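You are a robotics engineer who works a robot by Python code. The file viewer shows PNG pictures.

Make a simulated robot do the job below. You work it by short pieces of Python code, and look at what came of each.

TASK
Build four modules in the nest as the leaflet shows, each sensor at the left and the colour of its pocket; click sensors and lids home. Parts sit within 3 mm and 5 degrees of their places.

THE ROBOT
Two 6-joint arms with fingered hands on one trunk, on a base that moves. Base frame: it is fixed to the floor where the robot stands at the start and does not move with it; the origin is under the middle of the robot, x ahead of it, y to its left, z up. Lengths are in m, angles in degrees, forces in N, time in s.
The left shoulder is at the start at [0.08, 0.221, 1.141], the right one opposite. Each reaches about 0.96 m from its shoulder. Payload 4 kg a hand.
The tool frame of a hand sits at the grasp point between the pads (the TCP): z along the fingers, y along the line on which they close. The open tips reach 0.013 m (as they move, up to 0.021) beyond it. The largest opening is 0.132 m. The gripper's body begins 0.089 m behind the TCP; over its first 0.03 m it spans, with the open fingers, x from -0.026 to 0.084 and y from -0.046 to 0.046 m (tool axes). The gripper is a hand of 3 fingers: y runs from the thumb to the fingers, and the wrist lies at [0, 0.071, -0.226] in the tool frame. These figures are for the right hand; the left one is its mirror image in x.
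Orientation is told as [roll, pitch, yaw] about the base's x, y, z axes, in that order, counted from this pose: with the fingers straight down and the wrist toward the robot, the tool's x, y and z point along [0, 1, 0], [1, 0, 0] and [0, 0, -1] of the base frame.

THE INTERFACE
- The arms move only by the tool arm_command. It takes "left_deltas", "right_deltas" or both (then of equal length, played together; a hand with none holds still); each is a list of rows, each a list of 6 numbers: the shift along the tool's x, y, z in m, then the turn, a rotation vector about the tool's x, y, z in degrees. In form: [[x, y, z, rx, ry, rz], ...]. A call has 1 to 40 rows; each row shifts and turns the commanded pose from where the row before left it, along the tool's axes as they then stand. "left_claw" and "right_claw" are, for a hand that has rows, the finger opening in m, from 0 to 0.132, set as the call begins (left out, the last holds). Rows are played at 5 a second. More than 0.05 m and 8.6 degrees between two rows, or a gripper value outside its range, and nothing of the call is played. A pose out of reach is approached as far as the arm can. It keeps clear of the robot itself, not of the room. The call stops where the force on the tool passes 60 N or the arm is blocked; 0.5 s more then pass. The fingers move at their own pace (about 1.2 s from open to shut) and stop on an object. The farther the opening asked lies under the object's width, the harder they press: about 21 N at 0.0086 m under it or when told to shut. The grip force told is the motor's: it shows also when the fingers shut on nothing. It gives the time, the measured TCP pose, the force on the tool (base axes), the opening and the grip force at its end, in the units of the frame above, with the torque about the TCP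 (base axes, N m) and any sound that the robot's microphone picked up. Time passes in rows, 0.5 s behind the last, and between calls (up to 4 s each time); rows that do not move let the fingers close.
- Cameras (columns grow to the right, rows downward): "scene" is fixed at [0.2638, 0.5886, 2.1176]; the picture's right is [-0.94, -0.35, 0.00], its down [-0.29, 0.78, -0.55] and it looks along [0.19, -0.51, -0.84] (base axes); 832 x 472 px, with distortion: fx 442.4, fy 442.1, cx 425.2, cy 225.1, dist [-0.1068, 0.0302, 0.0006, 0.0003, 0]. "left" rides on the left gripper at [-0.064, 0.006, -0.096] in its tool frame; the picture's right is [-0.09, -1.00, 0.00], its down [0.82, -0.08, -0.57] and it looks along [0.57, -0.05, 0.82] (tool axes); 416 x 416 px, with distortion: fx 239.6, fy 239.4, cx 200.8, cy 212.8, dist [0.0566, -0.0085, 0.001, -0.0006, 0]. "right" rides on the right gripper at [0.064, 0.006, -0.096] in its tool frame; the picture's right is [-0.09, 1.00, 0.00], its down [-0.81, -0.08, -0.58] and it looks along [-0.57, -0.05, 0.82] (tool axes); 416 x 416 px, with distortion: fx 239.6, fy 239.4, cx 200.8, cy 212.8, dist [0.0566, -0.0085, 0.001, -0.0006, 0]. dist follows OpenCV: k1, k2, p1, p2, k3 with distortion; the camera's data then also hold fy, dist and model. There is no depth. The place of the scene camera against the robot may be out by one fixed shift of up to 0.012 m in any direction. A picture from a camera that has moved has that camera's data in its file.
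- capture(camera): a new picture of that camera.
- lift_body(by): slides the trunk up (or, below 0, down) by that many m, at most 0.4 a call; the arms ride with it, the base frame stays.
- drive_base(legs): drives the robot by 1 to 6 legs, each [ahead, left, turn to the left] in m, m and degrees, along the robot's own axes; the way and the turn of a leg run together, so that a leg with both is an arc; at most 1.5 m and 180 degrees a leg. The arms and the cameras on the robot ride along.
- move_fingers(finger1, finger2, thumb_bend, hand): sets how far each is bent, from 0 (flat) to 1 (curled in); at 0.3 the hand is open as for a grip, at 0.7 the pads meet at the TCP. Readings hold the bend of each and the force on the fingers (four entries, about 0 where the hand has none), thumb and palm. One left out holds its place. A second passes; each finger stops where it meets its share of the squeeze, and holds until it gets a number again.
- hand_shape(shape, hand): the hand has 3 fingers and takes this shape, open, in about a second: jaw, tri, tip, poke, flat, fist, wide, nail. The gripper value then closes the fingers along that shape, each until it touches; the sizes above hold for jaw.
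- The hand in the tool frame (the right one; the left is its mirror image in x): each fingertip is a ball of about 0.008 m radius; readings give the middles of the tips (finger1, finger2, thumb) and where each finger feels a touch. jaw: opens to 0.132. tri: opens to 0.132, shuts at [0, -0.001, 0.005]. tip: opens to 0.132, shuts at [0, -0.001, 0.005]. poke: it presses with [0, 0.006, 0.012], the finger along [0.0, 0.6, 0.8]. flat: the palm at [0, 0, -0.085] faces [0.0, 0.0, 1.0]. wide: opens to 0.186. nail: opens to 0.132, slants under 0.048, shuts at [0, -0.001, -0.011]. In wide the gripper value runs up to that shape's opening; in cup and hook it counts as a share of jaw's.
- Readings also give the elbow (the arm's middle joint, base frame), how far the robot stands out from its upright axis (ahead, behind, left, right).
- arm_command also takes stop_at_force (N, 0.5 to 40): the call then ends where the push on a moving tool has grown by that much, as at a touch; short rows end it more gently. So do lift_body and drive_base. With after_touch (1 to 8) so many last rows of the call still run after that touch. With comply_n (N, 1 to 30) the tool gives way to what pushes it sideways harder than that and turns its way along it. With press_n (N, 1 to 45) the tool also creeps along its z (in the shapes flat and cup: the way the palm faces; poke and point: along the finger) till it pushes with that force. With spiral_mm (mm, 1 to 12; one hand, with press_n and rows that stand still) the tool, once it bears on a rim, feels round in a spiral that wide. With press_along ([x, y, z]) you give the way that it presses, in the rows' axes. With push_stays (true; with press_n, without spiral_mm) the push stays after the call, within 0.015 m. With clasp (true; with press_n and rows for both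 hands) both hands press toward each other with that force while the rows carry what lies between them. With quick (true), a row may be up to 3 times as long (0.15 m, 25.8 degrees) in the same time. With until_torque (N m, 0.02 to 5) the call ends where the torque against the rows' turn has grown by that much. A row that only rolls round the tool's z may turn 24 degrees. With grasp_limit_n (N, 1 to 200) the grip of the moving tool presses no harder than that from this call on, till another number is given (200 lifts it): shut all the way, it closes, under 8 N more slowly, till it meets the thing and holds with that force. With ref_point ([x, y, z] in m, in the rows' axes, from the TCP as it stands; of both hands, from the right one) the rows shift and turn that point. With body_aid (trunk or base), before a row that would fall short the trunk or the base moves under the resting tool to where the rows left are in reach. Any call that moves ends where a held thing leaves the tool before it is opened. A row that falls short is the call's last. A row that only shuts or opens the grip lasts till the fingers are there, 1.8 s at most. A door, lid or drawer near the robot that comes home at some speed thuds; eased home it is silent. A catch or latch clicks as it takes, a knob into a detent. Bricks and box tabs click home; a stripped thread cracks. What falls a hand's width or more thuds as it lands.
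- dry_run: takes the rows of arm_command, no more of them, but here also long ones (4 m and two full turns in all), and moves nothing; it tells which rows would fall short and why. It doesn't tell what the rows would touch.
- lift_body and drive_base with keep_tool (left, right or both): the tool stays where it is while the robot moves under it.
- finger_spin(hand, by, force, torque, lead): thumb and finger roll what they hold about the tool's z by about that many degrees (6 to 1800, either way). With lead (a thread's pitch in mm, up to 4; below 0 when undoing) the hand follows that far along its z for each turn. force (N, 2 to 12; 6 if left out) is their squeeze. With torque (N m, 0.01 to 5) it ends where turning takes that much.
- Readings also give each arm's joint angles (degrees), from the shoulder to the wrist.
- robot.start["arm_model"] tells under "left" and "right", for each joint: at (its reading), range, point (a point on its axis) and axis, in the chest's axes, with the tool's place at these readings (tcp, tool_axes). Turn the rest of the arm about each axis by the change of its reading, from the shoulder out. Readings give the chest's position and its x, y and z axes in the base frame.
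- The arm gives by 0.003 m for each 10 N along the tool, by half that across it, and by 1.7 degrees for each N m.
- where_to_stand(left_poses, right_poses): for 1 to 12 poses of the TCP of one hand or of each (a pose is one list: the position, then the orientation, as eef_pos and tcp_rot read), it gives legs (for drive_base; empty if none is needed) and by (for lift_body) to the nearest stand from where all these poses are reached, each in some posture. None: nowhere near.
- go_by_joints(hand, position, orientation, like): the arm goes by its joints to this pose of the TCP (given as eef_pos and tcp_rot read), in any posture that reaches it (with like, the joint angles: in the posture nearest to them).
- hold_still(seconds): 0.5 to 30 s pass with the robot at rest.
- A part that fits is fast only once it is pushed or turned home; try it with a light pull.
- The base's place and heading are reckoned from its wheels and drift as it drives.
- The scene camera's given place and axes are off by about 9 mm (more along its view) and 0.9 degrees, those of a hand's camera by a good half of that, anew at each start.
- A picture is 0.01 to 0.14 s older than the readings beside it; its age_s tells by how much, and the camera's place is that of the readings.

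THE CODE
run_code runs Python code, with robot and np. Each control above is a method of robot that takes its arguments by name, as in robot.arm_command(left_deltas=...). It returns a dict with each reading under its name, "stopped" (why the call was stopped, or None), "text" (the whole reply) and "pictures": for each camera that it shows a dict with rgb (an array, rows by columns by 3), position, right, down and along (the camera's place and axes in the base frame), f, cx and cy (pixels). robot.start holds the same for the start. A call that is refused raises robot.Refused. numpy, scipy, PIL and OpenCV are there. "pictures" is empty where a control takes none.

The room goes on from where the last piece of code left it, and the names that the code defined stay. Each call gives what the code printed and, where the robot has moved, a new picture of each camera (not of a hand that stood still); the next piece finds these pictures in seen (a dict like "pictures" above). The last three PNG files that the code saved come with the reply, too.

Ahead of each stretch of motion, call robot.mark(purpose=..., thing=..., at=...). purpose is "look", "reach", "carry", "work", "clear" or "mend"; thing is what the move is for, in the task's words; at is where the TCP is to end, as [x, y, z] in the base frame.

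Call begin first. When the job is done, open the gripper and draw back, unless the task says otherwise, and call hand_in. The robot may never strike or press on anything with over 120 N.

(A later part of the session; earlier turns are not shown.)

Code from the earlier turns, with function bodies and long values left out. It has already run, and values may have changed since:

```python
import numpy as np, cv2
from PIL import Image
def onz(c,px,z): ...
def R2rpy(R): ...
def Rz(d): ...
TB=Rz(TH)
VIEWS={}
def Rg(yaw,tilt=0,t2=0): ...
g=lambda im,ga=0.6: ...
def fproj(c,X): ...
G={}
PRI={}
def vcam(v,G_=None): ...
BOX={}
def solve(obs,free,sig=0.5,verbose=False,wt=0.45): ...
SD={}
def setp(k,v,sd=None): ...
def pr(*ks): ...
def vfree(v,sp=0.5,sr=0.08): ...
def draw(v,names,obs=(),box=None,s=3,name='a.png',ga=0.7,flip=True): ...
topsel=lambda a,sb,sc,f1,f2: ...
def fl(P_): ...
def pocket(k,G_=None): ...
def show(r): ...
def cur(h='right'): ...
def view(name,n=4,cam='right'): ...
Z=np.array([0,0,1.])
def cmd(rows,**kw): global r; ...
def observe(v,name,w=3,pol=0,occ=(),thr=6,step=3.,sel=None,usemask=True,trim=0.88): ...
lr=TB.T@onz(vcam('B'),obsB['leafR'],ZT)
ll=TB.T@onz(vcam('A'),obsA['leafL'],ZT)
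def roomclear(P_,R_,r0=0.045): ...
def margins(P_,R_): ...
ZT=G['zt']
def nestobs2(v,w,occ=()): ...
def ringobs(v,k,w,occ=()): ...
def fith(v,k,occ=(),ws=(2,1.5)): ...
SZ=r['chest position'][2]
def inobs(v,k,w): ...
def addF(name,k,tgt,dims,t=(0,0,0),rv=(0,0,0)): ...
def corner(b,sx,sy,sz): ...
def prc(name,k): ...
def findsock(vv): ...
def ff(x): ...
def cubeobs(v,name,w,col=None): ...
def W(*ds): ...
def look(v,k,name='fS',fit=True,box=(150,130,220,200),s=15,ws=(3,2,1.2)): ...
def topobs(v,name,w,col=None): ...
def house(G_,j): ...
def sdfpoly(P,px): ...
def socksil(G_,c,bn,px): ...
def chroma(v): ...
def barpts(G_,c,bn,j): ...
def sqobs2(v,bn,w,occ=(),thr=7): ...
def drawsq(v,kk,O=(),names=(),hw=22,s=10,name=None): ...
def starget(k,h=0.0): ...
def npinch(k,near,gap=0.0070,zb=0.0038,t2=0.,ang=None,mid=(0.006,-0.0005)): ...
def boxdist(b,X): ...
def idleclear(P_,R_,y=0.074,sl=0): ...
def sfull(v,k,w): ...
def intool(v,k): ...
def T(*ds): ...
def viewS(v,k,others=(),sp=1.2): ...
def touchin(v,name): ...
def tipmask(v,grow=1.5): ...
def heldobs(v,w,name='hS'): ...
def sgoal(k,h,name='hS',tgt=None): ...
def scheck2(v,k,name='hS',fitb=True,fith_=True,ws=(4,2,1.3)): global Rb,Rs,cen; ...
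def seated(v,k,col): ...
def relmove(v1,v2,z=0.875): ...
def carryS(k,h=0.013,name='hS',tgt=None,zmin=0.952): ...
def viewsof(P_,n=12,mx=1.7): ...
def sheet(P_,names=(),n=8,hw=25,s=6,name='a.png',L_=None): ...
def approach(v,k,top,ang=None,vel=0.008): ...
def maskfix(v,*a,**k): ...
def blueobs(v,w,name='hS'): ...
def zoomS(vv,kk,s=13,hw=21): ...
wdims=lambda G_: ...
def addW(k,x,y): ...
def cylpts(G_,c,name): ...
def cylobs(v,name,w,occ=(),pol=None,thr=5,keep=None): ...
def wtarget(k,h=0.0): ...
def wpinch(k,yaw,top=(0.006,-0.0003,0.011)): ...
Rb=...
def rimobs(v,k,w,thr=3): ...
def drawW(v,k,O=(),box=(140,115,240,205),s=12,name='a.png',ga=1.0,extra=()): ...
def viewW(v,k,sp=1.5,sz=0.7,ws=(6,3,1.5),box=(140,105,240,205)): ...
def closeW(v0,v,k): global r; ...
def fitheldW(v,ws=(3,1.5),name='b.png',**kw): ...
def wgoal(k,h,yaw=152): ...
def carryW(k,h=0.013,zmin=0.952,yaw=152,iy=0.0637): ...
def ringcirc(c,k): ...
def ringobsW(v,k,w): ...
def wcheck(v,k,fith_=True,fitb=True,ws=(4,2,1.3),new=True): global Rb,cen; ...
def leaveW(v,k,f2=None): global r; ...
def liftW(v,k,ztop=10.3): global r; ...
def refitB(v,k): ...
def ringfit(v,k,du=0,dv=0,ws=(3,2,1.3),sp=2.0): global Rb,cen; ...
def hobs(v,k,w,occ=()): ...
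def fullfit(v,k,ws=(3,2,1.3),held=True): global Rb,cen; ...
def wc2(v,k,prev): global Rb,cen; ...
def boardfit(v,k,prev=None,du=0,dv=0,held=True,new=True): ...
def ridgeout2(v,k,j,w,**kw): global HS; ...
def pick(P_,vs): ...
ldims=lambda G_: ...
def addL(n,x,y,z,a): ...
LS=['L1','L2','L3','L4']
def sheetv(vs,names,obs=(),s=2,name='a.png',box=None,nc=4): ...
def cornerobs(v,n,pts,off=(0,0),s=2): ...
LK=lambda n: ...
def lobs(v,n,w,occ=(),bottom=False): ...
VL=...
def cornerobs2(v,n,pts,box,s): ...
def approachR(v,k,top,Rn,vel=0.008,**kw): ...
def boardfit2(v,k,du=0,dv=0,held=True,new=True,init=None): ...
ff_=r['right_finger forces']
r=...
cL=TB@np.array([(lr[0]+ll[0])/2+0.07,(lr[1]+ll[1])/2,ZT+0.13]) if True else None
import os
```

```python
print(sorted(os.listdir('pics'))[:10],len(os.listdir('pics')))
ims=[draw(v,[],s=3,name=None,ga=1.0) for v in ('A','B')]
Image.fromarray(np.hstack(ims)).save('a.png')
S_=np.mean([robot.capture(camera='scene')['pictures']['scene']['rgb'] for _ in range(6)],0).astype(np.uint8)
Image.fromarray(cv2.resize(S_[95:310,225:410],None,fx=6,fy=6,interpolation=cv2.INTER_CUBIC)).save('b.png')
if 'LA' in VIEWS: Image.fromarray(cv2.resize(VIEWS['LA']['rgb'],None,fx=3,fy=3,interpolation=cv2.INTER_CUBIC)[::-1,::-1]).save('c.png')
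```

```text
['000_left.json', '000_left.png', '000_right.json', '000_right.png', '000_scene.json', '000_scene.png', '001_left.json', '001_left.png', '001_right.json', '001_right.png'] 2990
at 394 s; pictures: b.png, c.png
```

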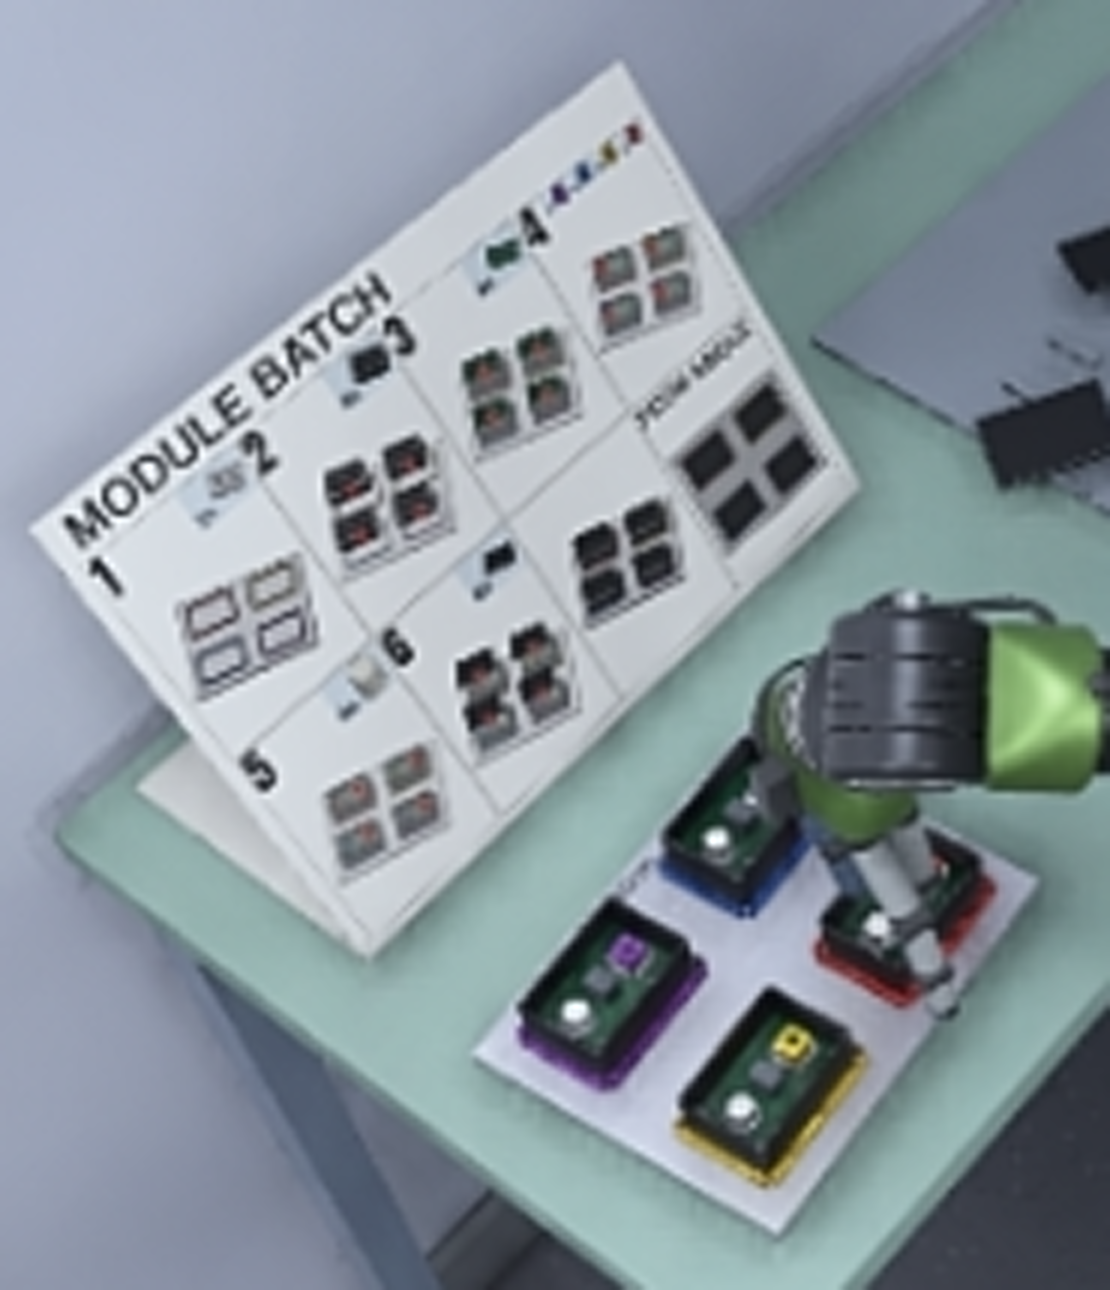

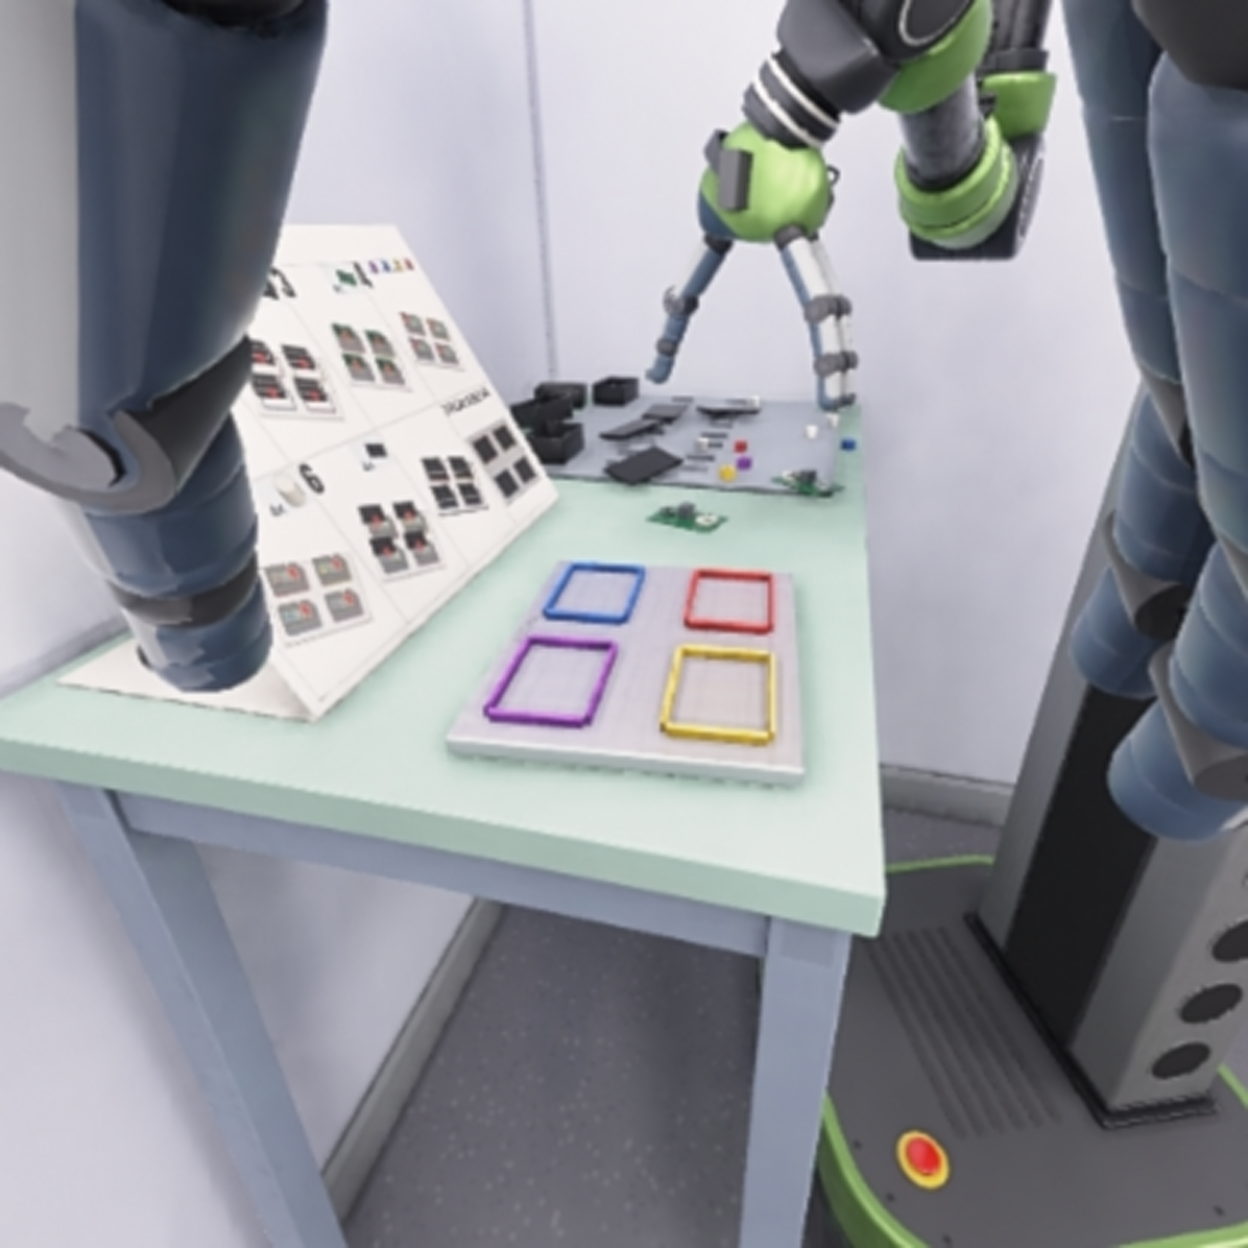

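```python
def zoom(v,box,s,names=(),obs=(),ga=0.5): 
    im=np.ascontiguousarray(draw(v,names,obs,box=box,s=s,name=None,ga=ga)); cv2.putText(im,v,(4,20),0,0.8,(255,0,0),2); return im
def bxat(v,P_,hw,hh):
    x,y=fproj(vcam(v),np.array([P_]))[0].astype(int); x=int(np.clip(x,hw,416-hw)); y=int(np.clip(y,hh,416-hh)); return (x-hw,y-hh,x+hw,y+hh)
L1c=BOX['L1'](G,None)[0]; L3c=BOX['L3'](G,None)[0]; L2c=BOX['L2'](G,None)[0]
a=np.hstack([zoom('w1c',bxat('w1c',L1c,50,35),8),zoom('sy3',bxat('sy3',L1c-[0.02,0.0,0],50,35),8)])
b=np.hstack([zoom('w2e',bxat('w2e',L3c,50,35),8),zoom('w3c',bxat('w3c',L2c,50,35),8)])
c=np.hstack([zoom('w4c',bxat('w4c',L3c,50,35),8),zoom('w1c',(0,140,100,210),8)])
Image.fromarray(np.vstack([a,b,c])).save('a.png')
```

```text
at 394 s; pictures: a.png
```

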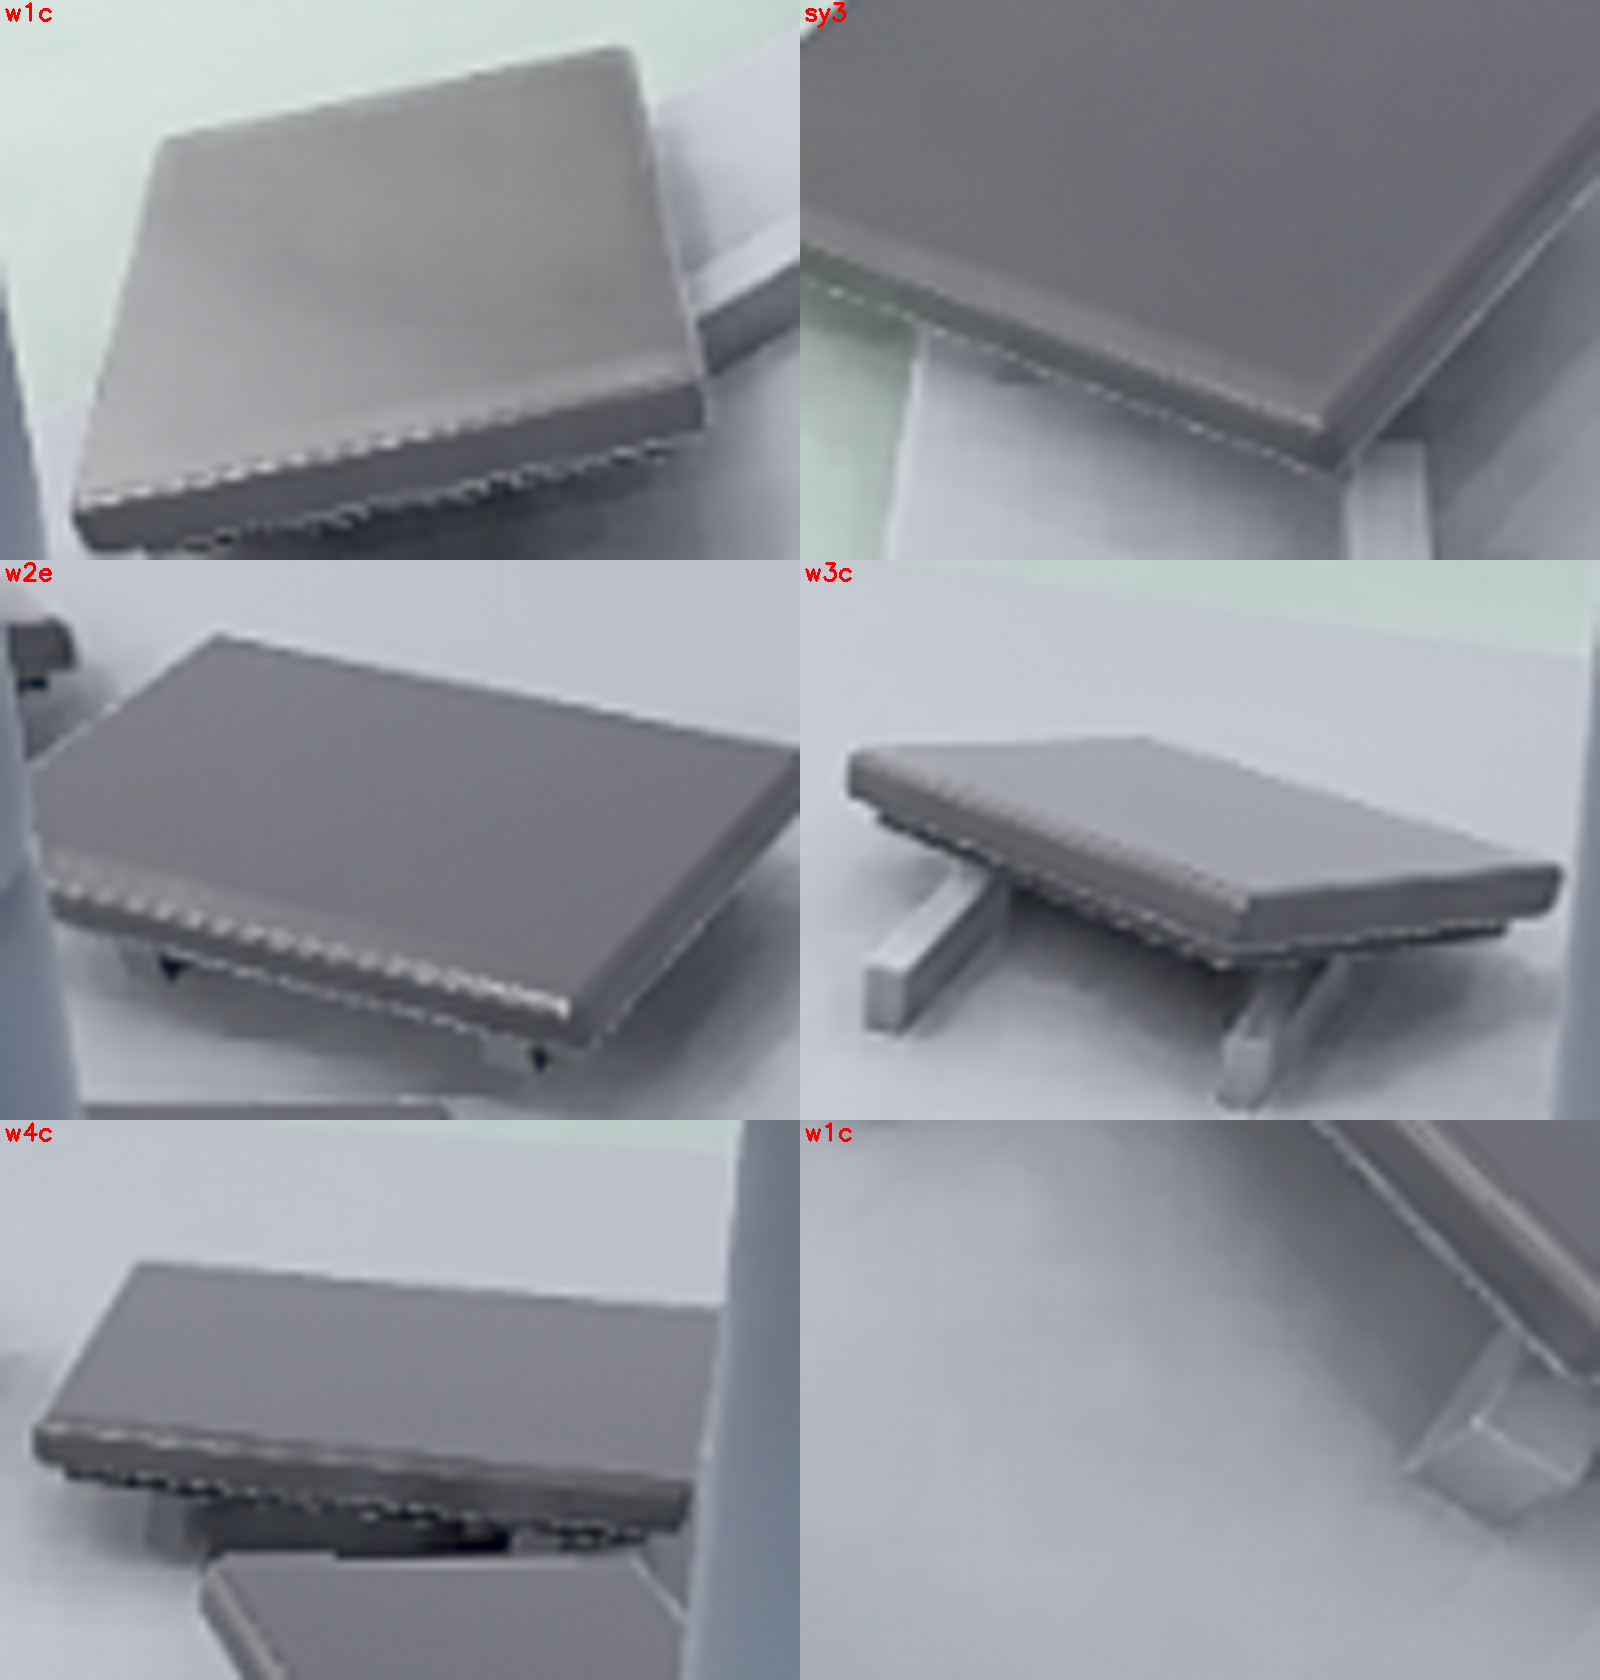

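```python
def lobs2(v,n,w,occ=()):
    oc=[o for o in list(occ)+LS if o!=n and o in BOX]
    a_=observe(v,n,w,1,oc,sel=lambda a,sb,sc,f1,f2:(f1!=f2) and (a==2 or topsel(a,sb,sc,f1,f2)),trim=.88,thr=5)
    b_=observe(v,n,min(w,2),0,oc,sel=lambda a,sb,sc,f1,f2:(f1!=f2) and a!=2 and not topsel(a,sb,sc,f1,f2),trim=.88,thr=4)
    if b_: b_['wt']=0.6
    return [a_,b_]
VL['L4']+=['w2c','w2e','w2f']; VL['L3']+=['w2c','w2e','w2f']
allv=sorted({v for L_ in VL.values() for v in L_})
for v in allv:
    ks=vfree(v)
    for i in range(3): PRI[ks[i]]=(0,0.12)
    for i in (3,4,5): PRI[ks[i]]=(0,1.0)
setp('lL',0.082,0.0008); setp('lW',0.0548,0.0008); setp('lT',0.005,0.001)
for w in (3,2,1.5):
    OL=sum([lobs2(v,n,w) for n in LS for v in VL[n]],[])
    solve(OL,sum([LK(n) for n in LS],[])+['lL','lW','lT','lrb']+sum([vfree(v) for v in allv],[]),verbose=False)
for n in LS: pr(*LK(n))
pr('lL','lW','lT','lrb')
a=np.hstack([zoom('w1c',bxat('w1c',L1c,50,35),8,LS,OL),zoom('sy3',bxat('sy3',L1c,100,70),4,LS,OL)])
b=np.hstack([zoom('w2e',bxat('w2e',L3c-[0.04,0,0],100,70),4,LS,OL),zoom('w3c',bxat('w3c',L2c,50,35),8,LS,OL)])
c=np.hstack([zoom('w4c',bxat('w4c',L3c-[0.04,0,0],100,70),4,LS,OL),zoom('bd2',bxat('bd2',L3c-[0.06,0,0],100,70),4,LS,OL)])
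Image.fromarray(np.vstack([a,b,c])).save('a.png')
```

```text
L1x=0.7007(0.0005)  L1y=-0.4023(0.0004)  L1z=0.8787(0.0004)  L1a=38.5811(0.1717)  L1p=9.4088(0.1890)  L1q=-6.8870(0.2595)
L2x=0.7144(0.0010)  L2y=-0.5682(0.0004)  L2z=0.8816(0.0005)  L2a=44.6074(0.6644)  L2p=5.2436(0.2876)  L2q=8.7023(0.2934)
L3x=0.6644(0.0010)  L3y=-0.6676(0.0004)  L3z=0.8823(0.0005)  L3a=74.7384(0.4317)  L3p=0.1497(0.2244)  L3q=-0.8184(0.2983)
L4x=0.5679(0.0006)  L4y=-0.6775(0.0003)  L4z=0.8811(0.0004)  L4a=18.5202(0.1965)  L4p=-4.6345(0.2655)  L4q=8.4477(0.4041)
lL=0.0813(0.0003)  lW=0.0539(0.0002)  lT=0.0055(0.0002)  lrb=0.0011(0.0003)
at 394 s; pictures: a.png
```

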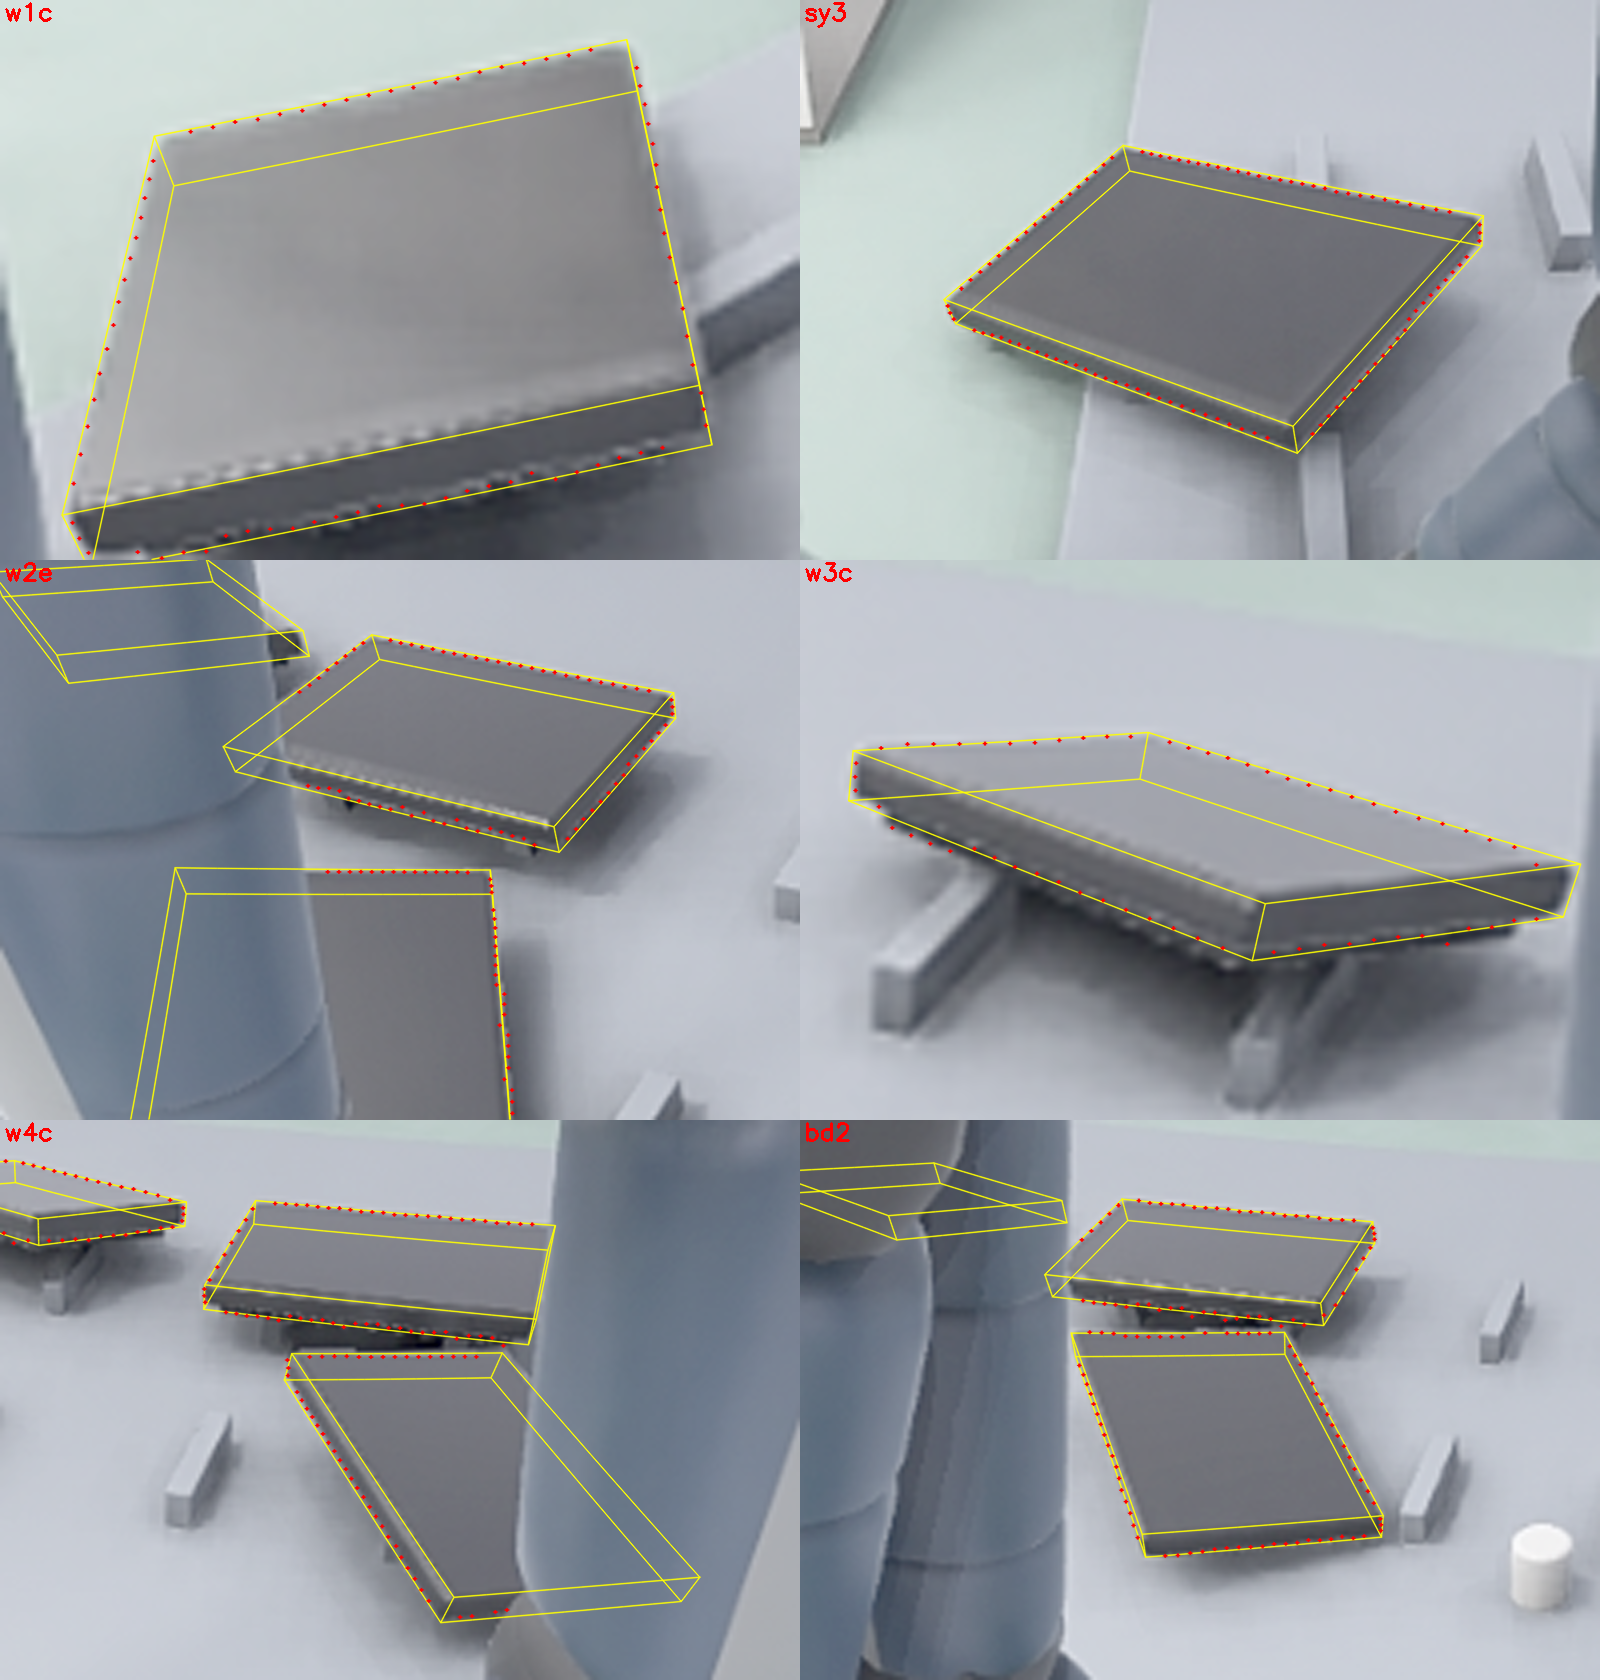

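```python
def ortho(v,z,x0=0.48,x1=0.80,y0=-0.80,y1=-0.32,res=0.0006):
    xs=np.arange(x1,x0,-res); ys=np.arange(y1,y0,-res); X,Y=np.meshgrid(xs,ys,indexing='ij'); P_=np.c_[X.ravel(),Y.ravel(),np.full(X.size,z)]
    c=vcam(v); p=fproj(c,P_); dz=(P_-c['position'])@c['along']; ok=(dz>0.02)&(np.linalg.norm(P_-c['position'],axis=1)<dz*1.7); p[~ok]=-10
    im=cv2.remap(g(c['rgb'],0.7),p[:,0].reshape(X.shape).astype(np.float32),p[:,1].reshape(X.shape).astype(np.float32),cv2.INTER_CUBIC)
    tp=lambda P_:np.round(np.c_[(y1-P_[:,1])/res,(x1-P_[:,0])/res]).astype(np.int32)
    for n in LS:
        b=BOX[n](G,None); cv2.polylines(im,[tp(np.array([corner(b,a,b_,-1) for a,b_ in((1,1),(1,-1),(-1,-1),(-1,1))]))],True,(255,255,0),1)
    for n in [k for k in BOX if k.startswith('rail')]:
        b=BOX[n](G,None); cv2.polylines(im,[tp(np.array([corner(b,a,b_,1) for a,b_ in((1,1),(1,-1),(-1,-1),(-1,1))]))],True,(255,0,0),1)
    cv2.putText(im,v,(4,20),0,0.8,(255,0,0),2); return im
ims=[ortho(v,0.877) for v in ('w1a','w4a','w2a','sy1','bd1','C')]
Image.fromarray(np.vstack([np.hstack(ims[i:i+2]) for i in (0,2,4)])).save('a.png'); print(ims[0].shape)
```

```text
(534, 801, 3)
at 394 s; pictures: a.png
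```

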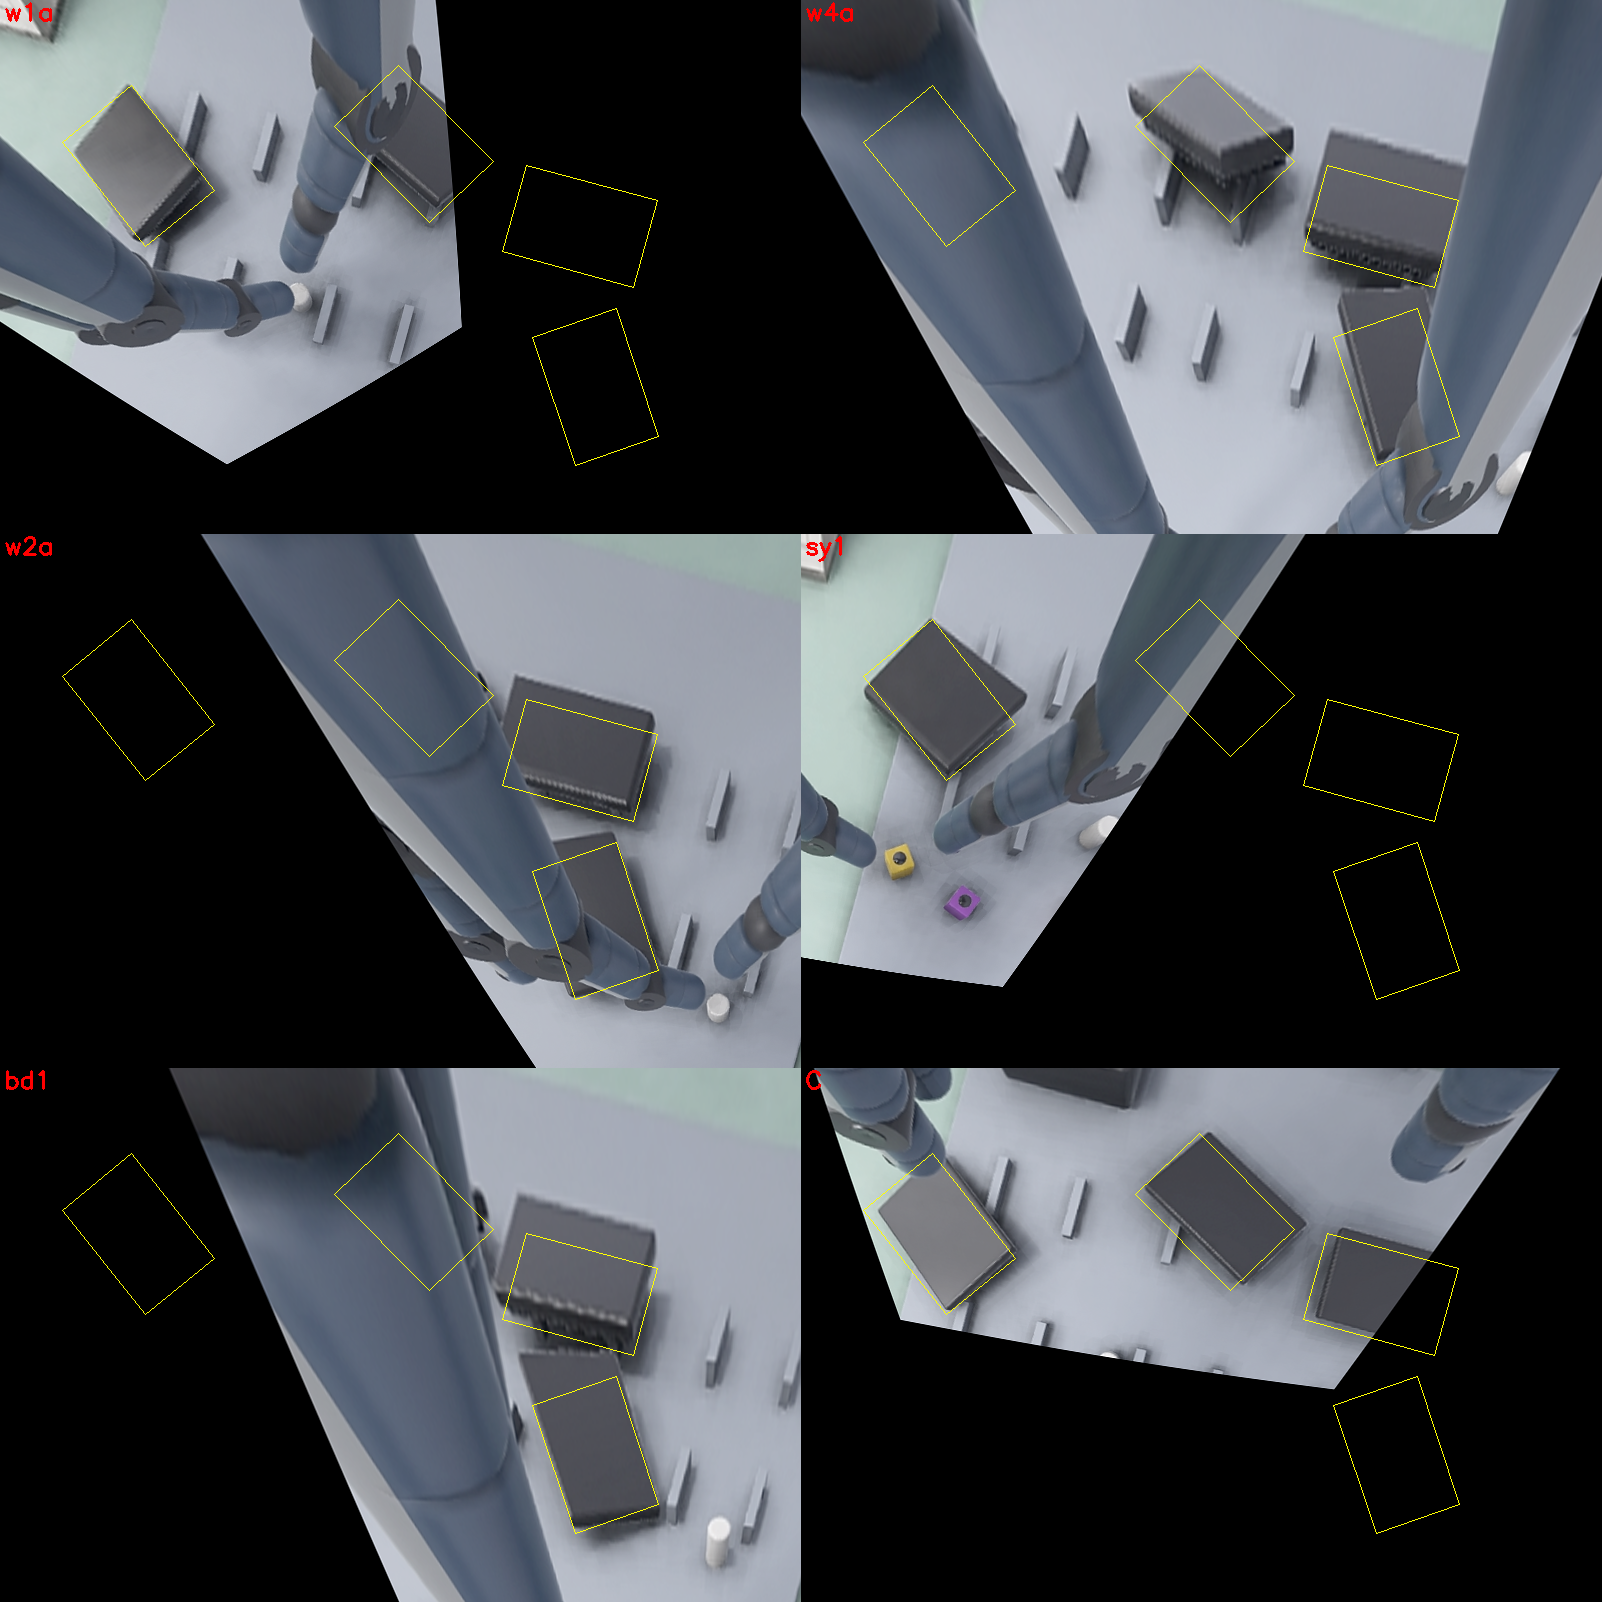

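```python
RP=[(192,120),(266,143),(363,168),(440,190),(542,218),(617,239),(718,265),(793,287),(155,268),(229,289),(325,312),(402,332),(503,362),(578,383),(680,408),(755,430)]
setp('rlL',0.034,0.003); setp('rlW',0.0052,0.001); setp('rla',-15.5,2)
for i,(cx_,ry_) in enumerate(RP):
    n='rail%d'%i; setp(n+'x',0.80-ry_*0.0006,0.003); setp(n+'y',-0.32-cx_*0.0006,0.002)
    BOX[n]=lambda G_,c,n=n:(np.array([G_[n+'x'],G_[n+'y'],0.873]),Rz(G_['rla']),(G_['rlL']/2,G_['rlW']/2,0.004),0.)
RN=['rail%d'%i for i in range(16)]
sheetv(['w1a','w4a','w2a','sr1'],LS+RN,nc=2,name='a.png')
for v in ('G','I1','I2','I3','J1','J2','K1','K2','D','E','F'):
    print(v,VIEWS[v].get('tips'))
def lidgrip(n,mode,du=0.,dz=0.001,tz=0.012):
    b=BOX[n](G,None); R_=b[1]
    # mode 0: close across the width, mode 1: across the length
    if mode==0: Rt=np.c_[-R_[:,0],R_[:,1],-R_[:,2]]
    else: Rt=np.c_[R_[:,1],R_[:,0],-R_[:,2]]
    c_=b[0]+R_[:,mode]*du+R_[:,2]*dz
    return c_-Rt[:,2]*tz,Rt
SZ0=SZ
for sz in (1.50,1.45,1.40):
    SZ=sz; print('SZ',sz)
    for n in LS:
        for mode in (0,1):
            P_,R_=lidgrip(n,mode); m,q=margins(P_,R_); print(' ',n,mode,np.round(R2rpy(R_)).astype(int),np.round(m).astype(int),round(roomclear(P_,R_,0.02),3))
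    for k in ('Pp','Pb','Py','Pr'):
        for y in (170.2,80.2):
            P_=pocket(k,G)+Z*0.05; m,q=margins(P_,Rg(y)); print(' ',k,y,np.round(m).astype(int),round(roomclear(P_,Rg(y),0.02),3))
SZ=SZ0
```

```text
G [[0.0123, 0.0323, 0.0047], [-0.0117, 0.0333, 0.005], [-0.0006, -0.0328, 0.0026]]
I1 [[0.0118, 0.0598, 0.0048], [-0.0122, 0.0596, 0.0052], [0.0002, -0.0609, 0.0043]]
I2 [[0.0118, 0.0598, 0.0048], [-0.0122, 0.0596, 0.0052], [0.0002, -0.0609, 0.0043]]
I3 [[0.0114, 0.0469, 0.0046], [-0.0123, 0.0466, 0.0054], [-0.0005, -0.0461, 0.0033]]
J1 [[0.0114, 0.0469, 0.0046], [-0.0123, 0.0466, 0.0054], [-0.0005, -0.0461, 0.0033]]
J2 [[0.0114, 0.0469, 0.0046], [-0.0123, 0.0466, 0.0054], [-0.0005, -0.0461, 0.0033]]
K1 [[0.0122, 0.0595, 0.0046], [-0.012, 0.0592, 0.0045], [0.0003, -0.0614, 0.0035]]
K2 [[0.0122, 0.0595, 0.0046], [-0.012, 0.0592, 0.0045], [0.0003, -0.0614, 0.0035]]
D [[0.0119, 0.0561, 0.0057], [-0.0117, 0.0557, 0.0053], [0.0002, -0.0567, 0.0039]]
E [[0.0125, 0.048, 0.0049], [-0.012, 0.0479, 0.0049], [-0.0001, -0.0489, 0.0038]]
F [[0.0123, 0.0323, 0.0047], [-0.0117, 0.0333, 0.005], [-0.0006, -0.0328, 0.0026]]
SZ 1.5
  L1 0 [  9   7 130] [83 31 65 56 44 33 78] 0.099
  L1 1 [-7  9 39] [ 85  49  91   8  92 117  31] 0.035
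  L2 0 [  5  -9 134] [62 57 99 63 37  3 20] 0.153
  L2 1 [ 9  5 45] [ 67  69 119  21  79  97 -27] 0.095
  L3 0 [  0   1 165] [ 46  68 104  65  35  45  15] 0.12
  L3 1 [-1  0 75] [ 55  69 115  56  44  70   5] 0.145
  L4 0 [ -5  -8 109] [41 67 90 61 39  8 31] 0.098
  L4 1 [ 8 -5 19] [ 46  78 119  22  78 100 -14] 0.098
  Pp 170.2 [86 86 72 51 49 36 62] 0.118
  Pp 80.2 [ 85 107 108   9  91 120  11] 0.134
  Pb 170.2 [98 75 57 52 48 21 94] 0.106
  Pb 80.2 [ 95  91  80   5  95 104  48] 0.122
  Py 170.2 [77 74 56 43 57 42 98] 0.209
  Py 80.2 [ 77  90  79  -5 105 120  50] 0.225
  Pr 170.2 [ 91  61  41  48  52  28 135] 0.197
  Pr 80.2 [ 88  76  59  -4 104 106  90] 0.213
SZ 1.45
  L1 0 [  9   7 130] [83 31 56 49 51 28 97] 0.099
  L1 1 [-7  9 39] [ 85  47  80   1  99 110  48] 0.035
  L2 0 [  5  -9 134] [62 55 87 53 47  1 36] 0.153
  L2 1 [ 9  5 45] [ 67  72 119  19  81  95 -12] 0.095
  L3 0 [  0   1 165] [46 65 91 56 44 39 31] 0.12
  L3 1 [-1  0 75] [55 64 99 47 53 62 21] 0.145
  L4 0 [ -5  -8 109] [41 65 80 52 48  7 47] 0.098
  L4 1 [ 8 -5 19] [ 46  81 119  19  81  98   1] 0.098
  Pp 170.2 [86 86 65 44 56 32 78] 0.118
  Pp 80.2 [ 85 105  95   0 100 114  25] 0.134
  Pb 170.2 [ 98  76  50  44  56  18 112] 0.106
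  Pb 80.2 [ 95  91  72  -2 102  99  63] 0.122
  Py 170.2 [ 77  75  48  36  64  38 116] 0.209
  Py 80.2 [ 77  90  70 -12 112 115  66] 0.225
  Pr 170.2 [ 91  62  34  40  60  25 155] 0.197
  Pr 80.2 [ 88  77  52 -10 110 100 108] 0.213
SZ 1.4
  L1 0 [  9   7 130] [ 83  32  49  43  57  23 115] 0.099
  L1 1 [-7  9 39] [ 85  47  71  -5 105 103  64] 0.035
  L2 0 [  5  -9 134] [62 55 79 45 55 -1 49] 0.153
  L2 1 [ 9  5 45] [ 67  76 119  16  84  92   1] 0.095
  L3 0 [  0   1 165] [46 65 82 48 52 34 44] 0.12
  L3 1 [-1  0 75] [55 63 88 39 61 56 34] 0.145
  L4 0 [ -5  -8 109] [41 66 73 44 56  6 61] 0.098
  L4 1 [ 8 -5 19] [ 46  78 105  10  90  92  13] 0.098
  Pp 170.2 [86 88 58 37 63 29 92] 0.118
  Pp 80.2 [ 85 105  86  -7 107 108  38] 0.134
  Pb 170.2 [ 98  78  44  37  63  16 128] 0.106
  Pb 80.2 [ 95  92  65  -8 108  93  77] 0.122
  Py 170.2 [ 77  77  42  29  71  34 133] 0.209
  Py 80.2 [ 77  91  64 -19 119 109  80] 0.225
  Pr 170.2 [ 91  65  28  32  68  21 174] 0.197
  Pr 80.2 [ 88  79  46 -16 116  93 124] 0.213
at 394 s; pictures: a.png
```

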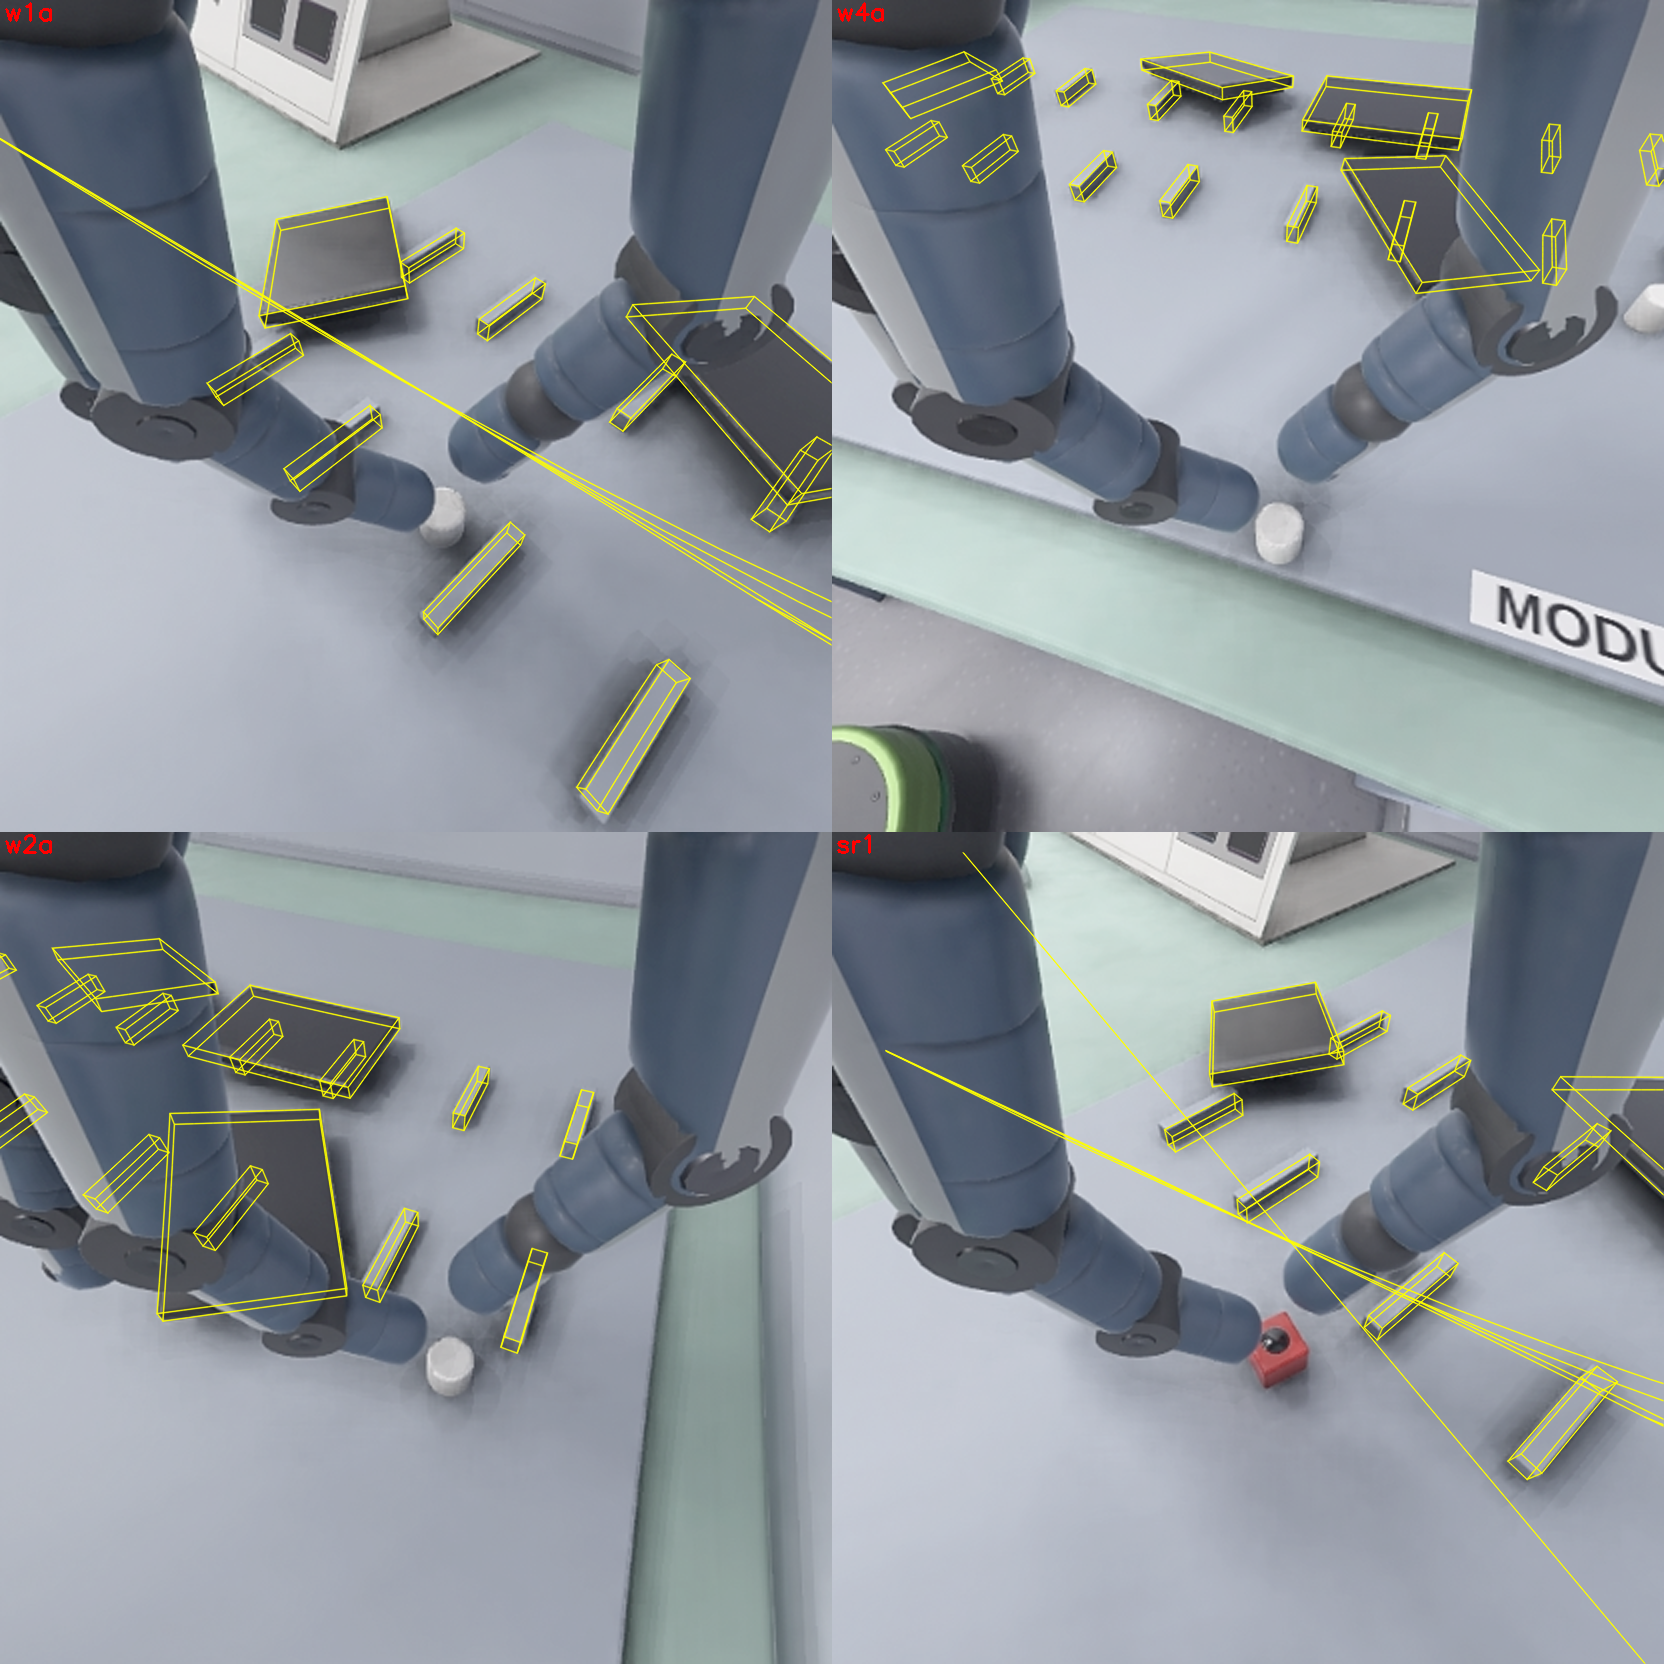

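```python
print([k for k in BOX if not k.startswith('rail')])
c=vcam('sy1'); p=415.5-(np.array([(446,99),(402,330),(305,825)],float)+0.5)/2
E_=np.array([onz(c,q_,0.869) for q_ in p]) if True else None; print(E_)
Image.fromarray(np.hstack([draw('F',[],s=2,name=None),draw('J1',[],s=2,name=None)])).save('a.png')
```

```text
['H1', 'H2', 'H3', 'H4', 'nest', 'Pp0', 'Pp1', 'Pp2', 'Pp3', 'Pb0', 'Pb1', 'Pb2', 'Pb3', 'Py0', 'Py1', 'Py2', 'Py3', 'Pr0', 'Pr1', 'Pr2', 'Pr3', 'h3', 'HPp', 'HPb', 'HPy', 'HPr', 'H2n', 'h2', 'H1n', 'h1', 'H4n', 'h4', 'BB', 'BBc', 'BA', 'BAc', 'BC', 'BCc', 'BD', 'BDc', 'hB', 'hBc', 'BPb', 'BPbc', 'BB0', 'BB0c', 'BB0s0', 'BB0s1', 'BB0s2', 'BB0s3', 'BPbs0', 'BPbs1', 'BPbs2', 'BPbs3', 'BDs0', 'BDs1', 'BDs2', 'BDs3', 'BCs0', 'BCs1', 'BCs2', 'BCs3', 'BAs0', 'BAs1', 'BAs2', 'BAs3', 'hBs0', 'hBs1', 'hBs2', 'hBs3', 'BPy', 'BPyc', 'BPys0', 'BPys1', 'BPys2', 'BPys3', 'BPr', 'BPrc', 'BPrs0', 'BPrs1', 'BPrs2', 'BPrs3', 'Sy', 'Sp', 'Sr', 'Sb', 'BPp', 'BPpc', 'BPps0', 'BPps1', 'BPps2', 'BPps3', 'wall0', 'wall1', 'wall2', 'wall3', 'hS', 'fS', 'SPp', 'SPr', 'SPb', 'W1', 'W2', 'W3', 'W4', 'hW', 'SPy', 'WPp', 'WPb', 'WPy', 'L1', 'L2', 'L3', 'L4', 'WPr']
[[ 0.87746088 -0.43022493  0.869     ]
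 [ 0.68384971 -0.37823745  0.869     ]
 [ 0.54313517 -0.34050646  0.869     ]]
at 394 s; pictures: a.png
```

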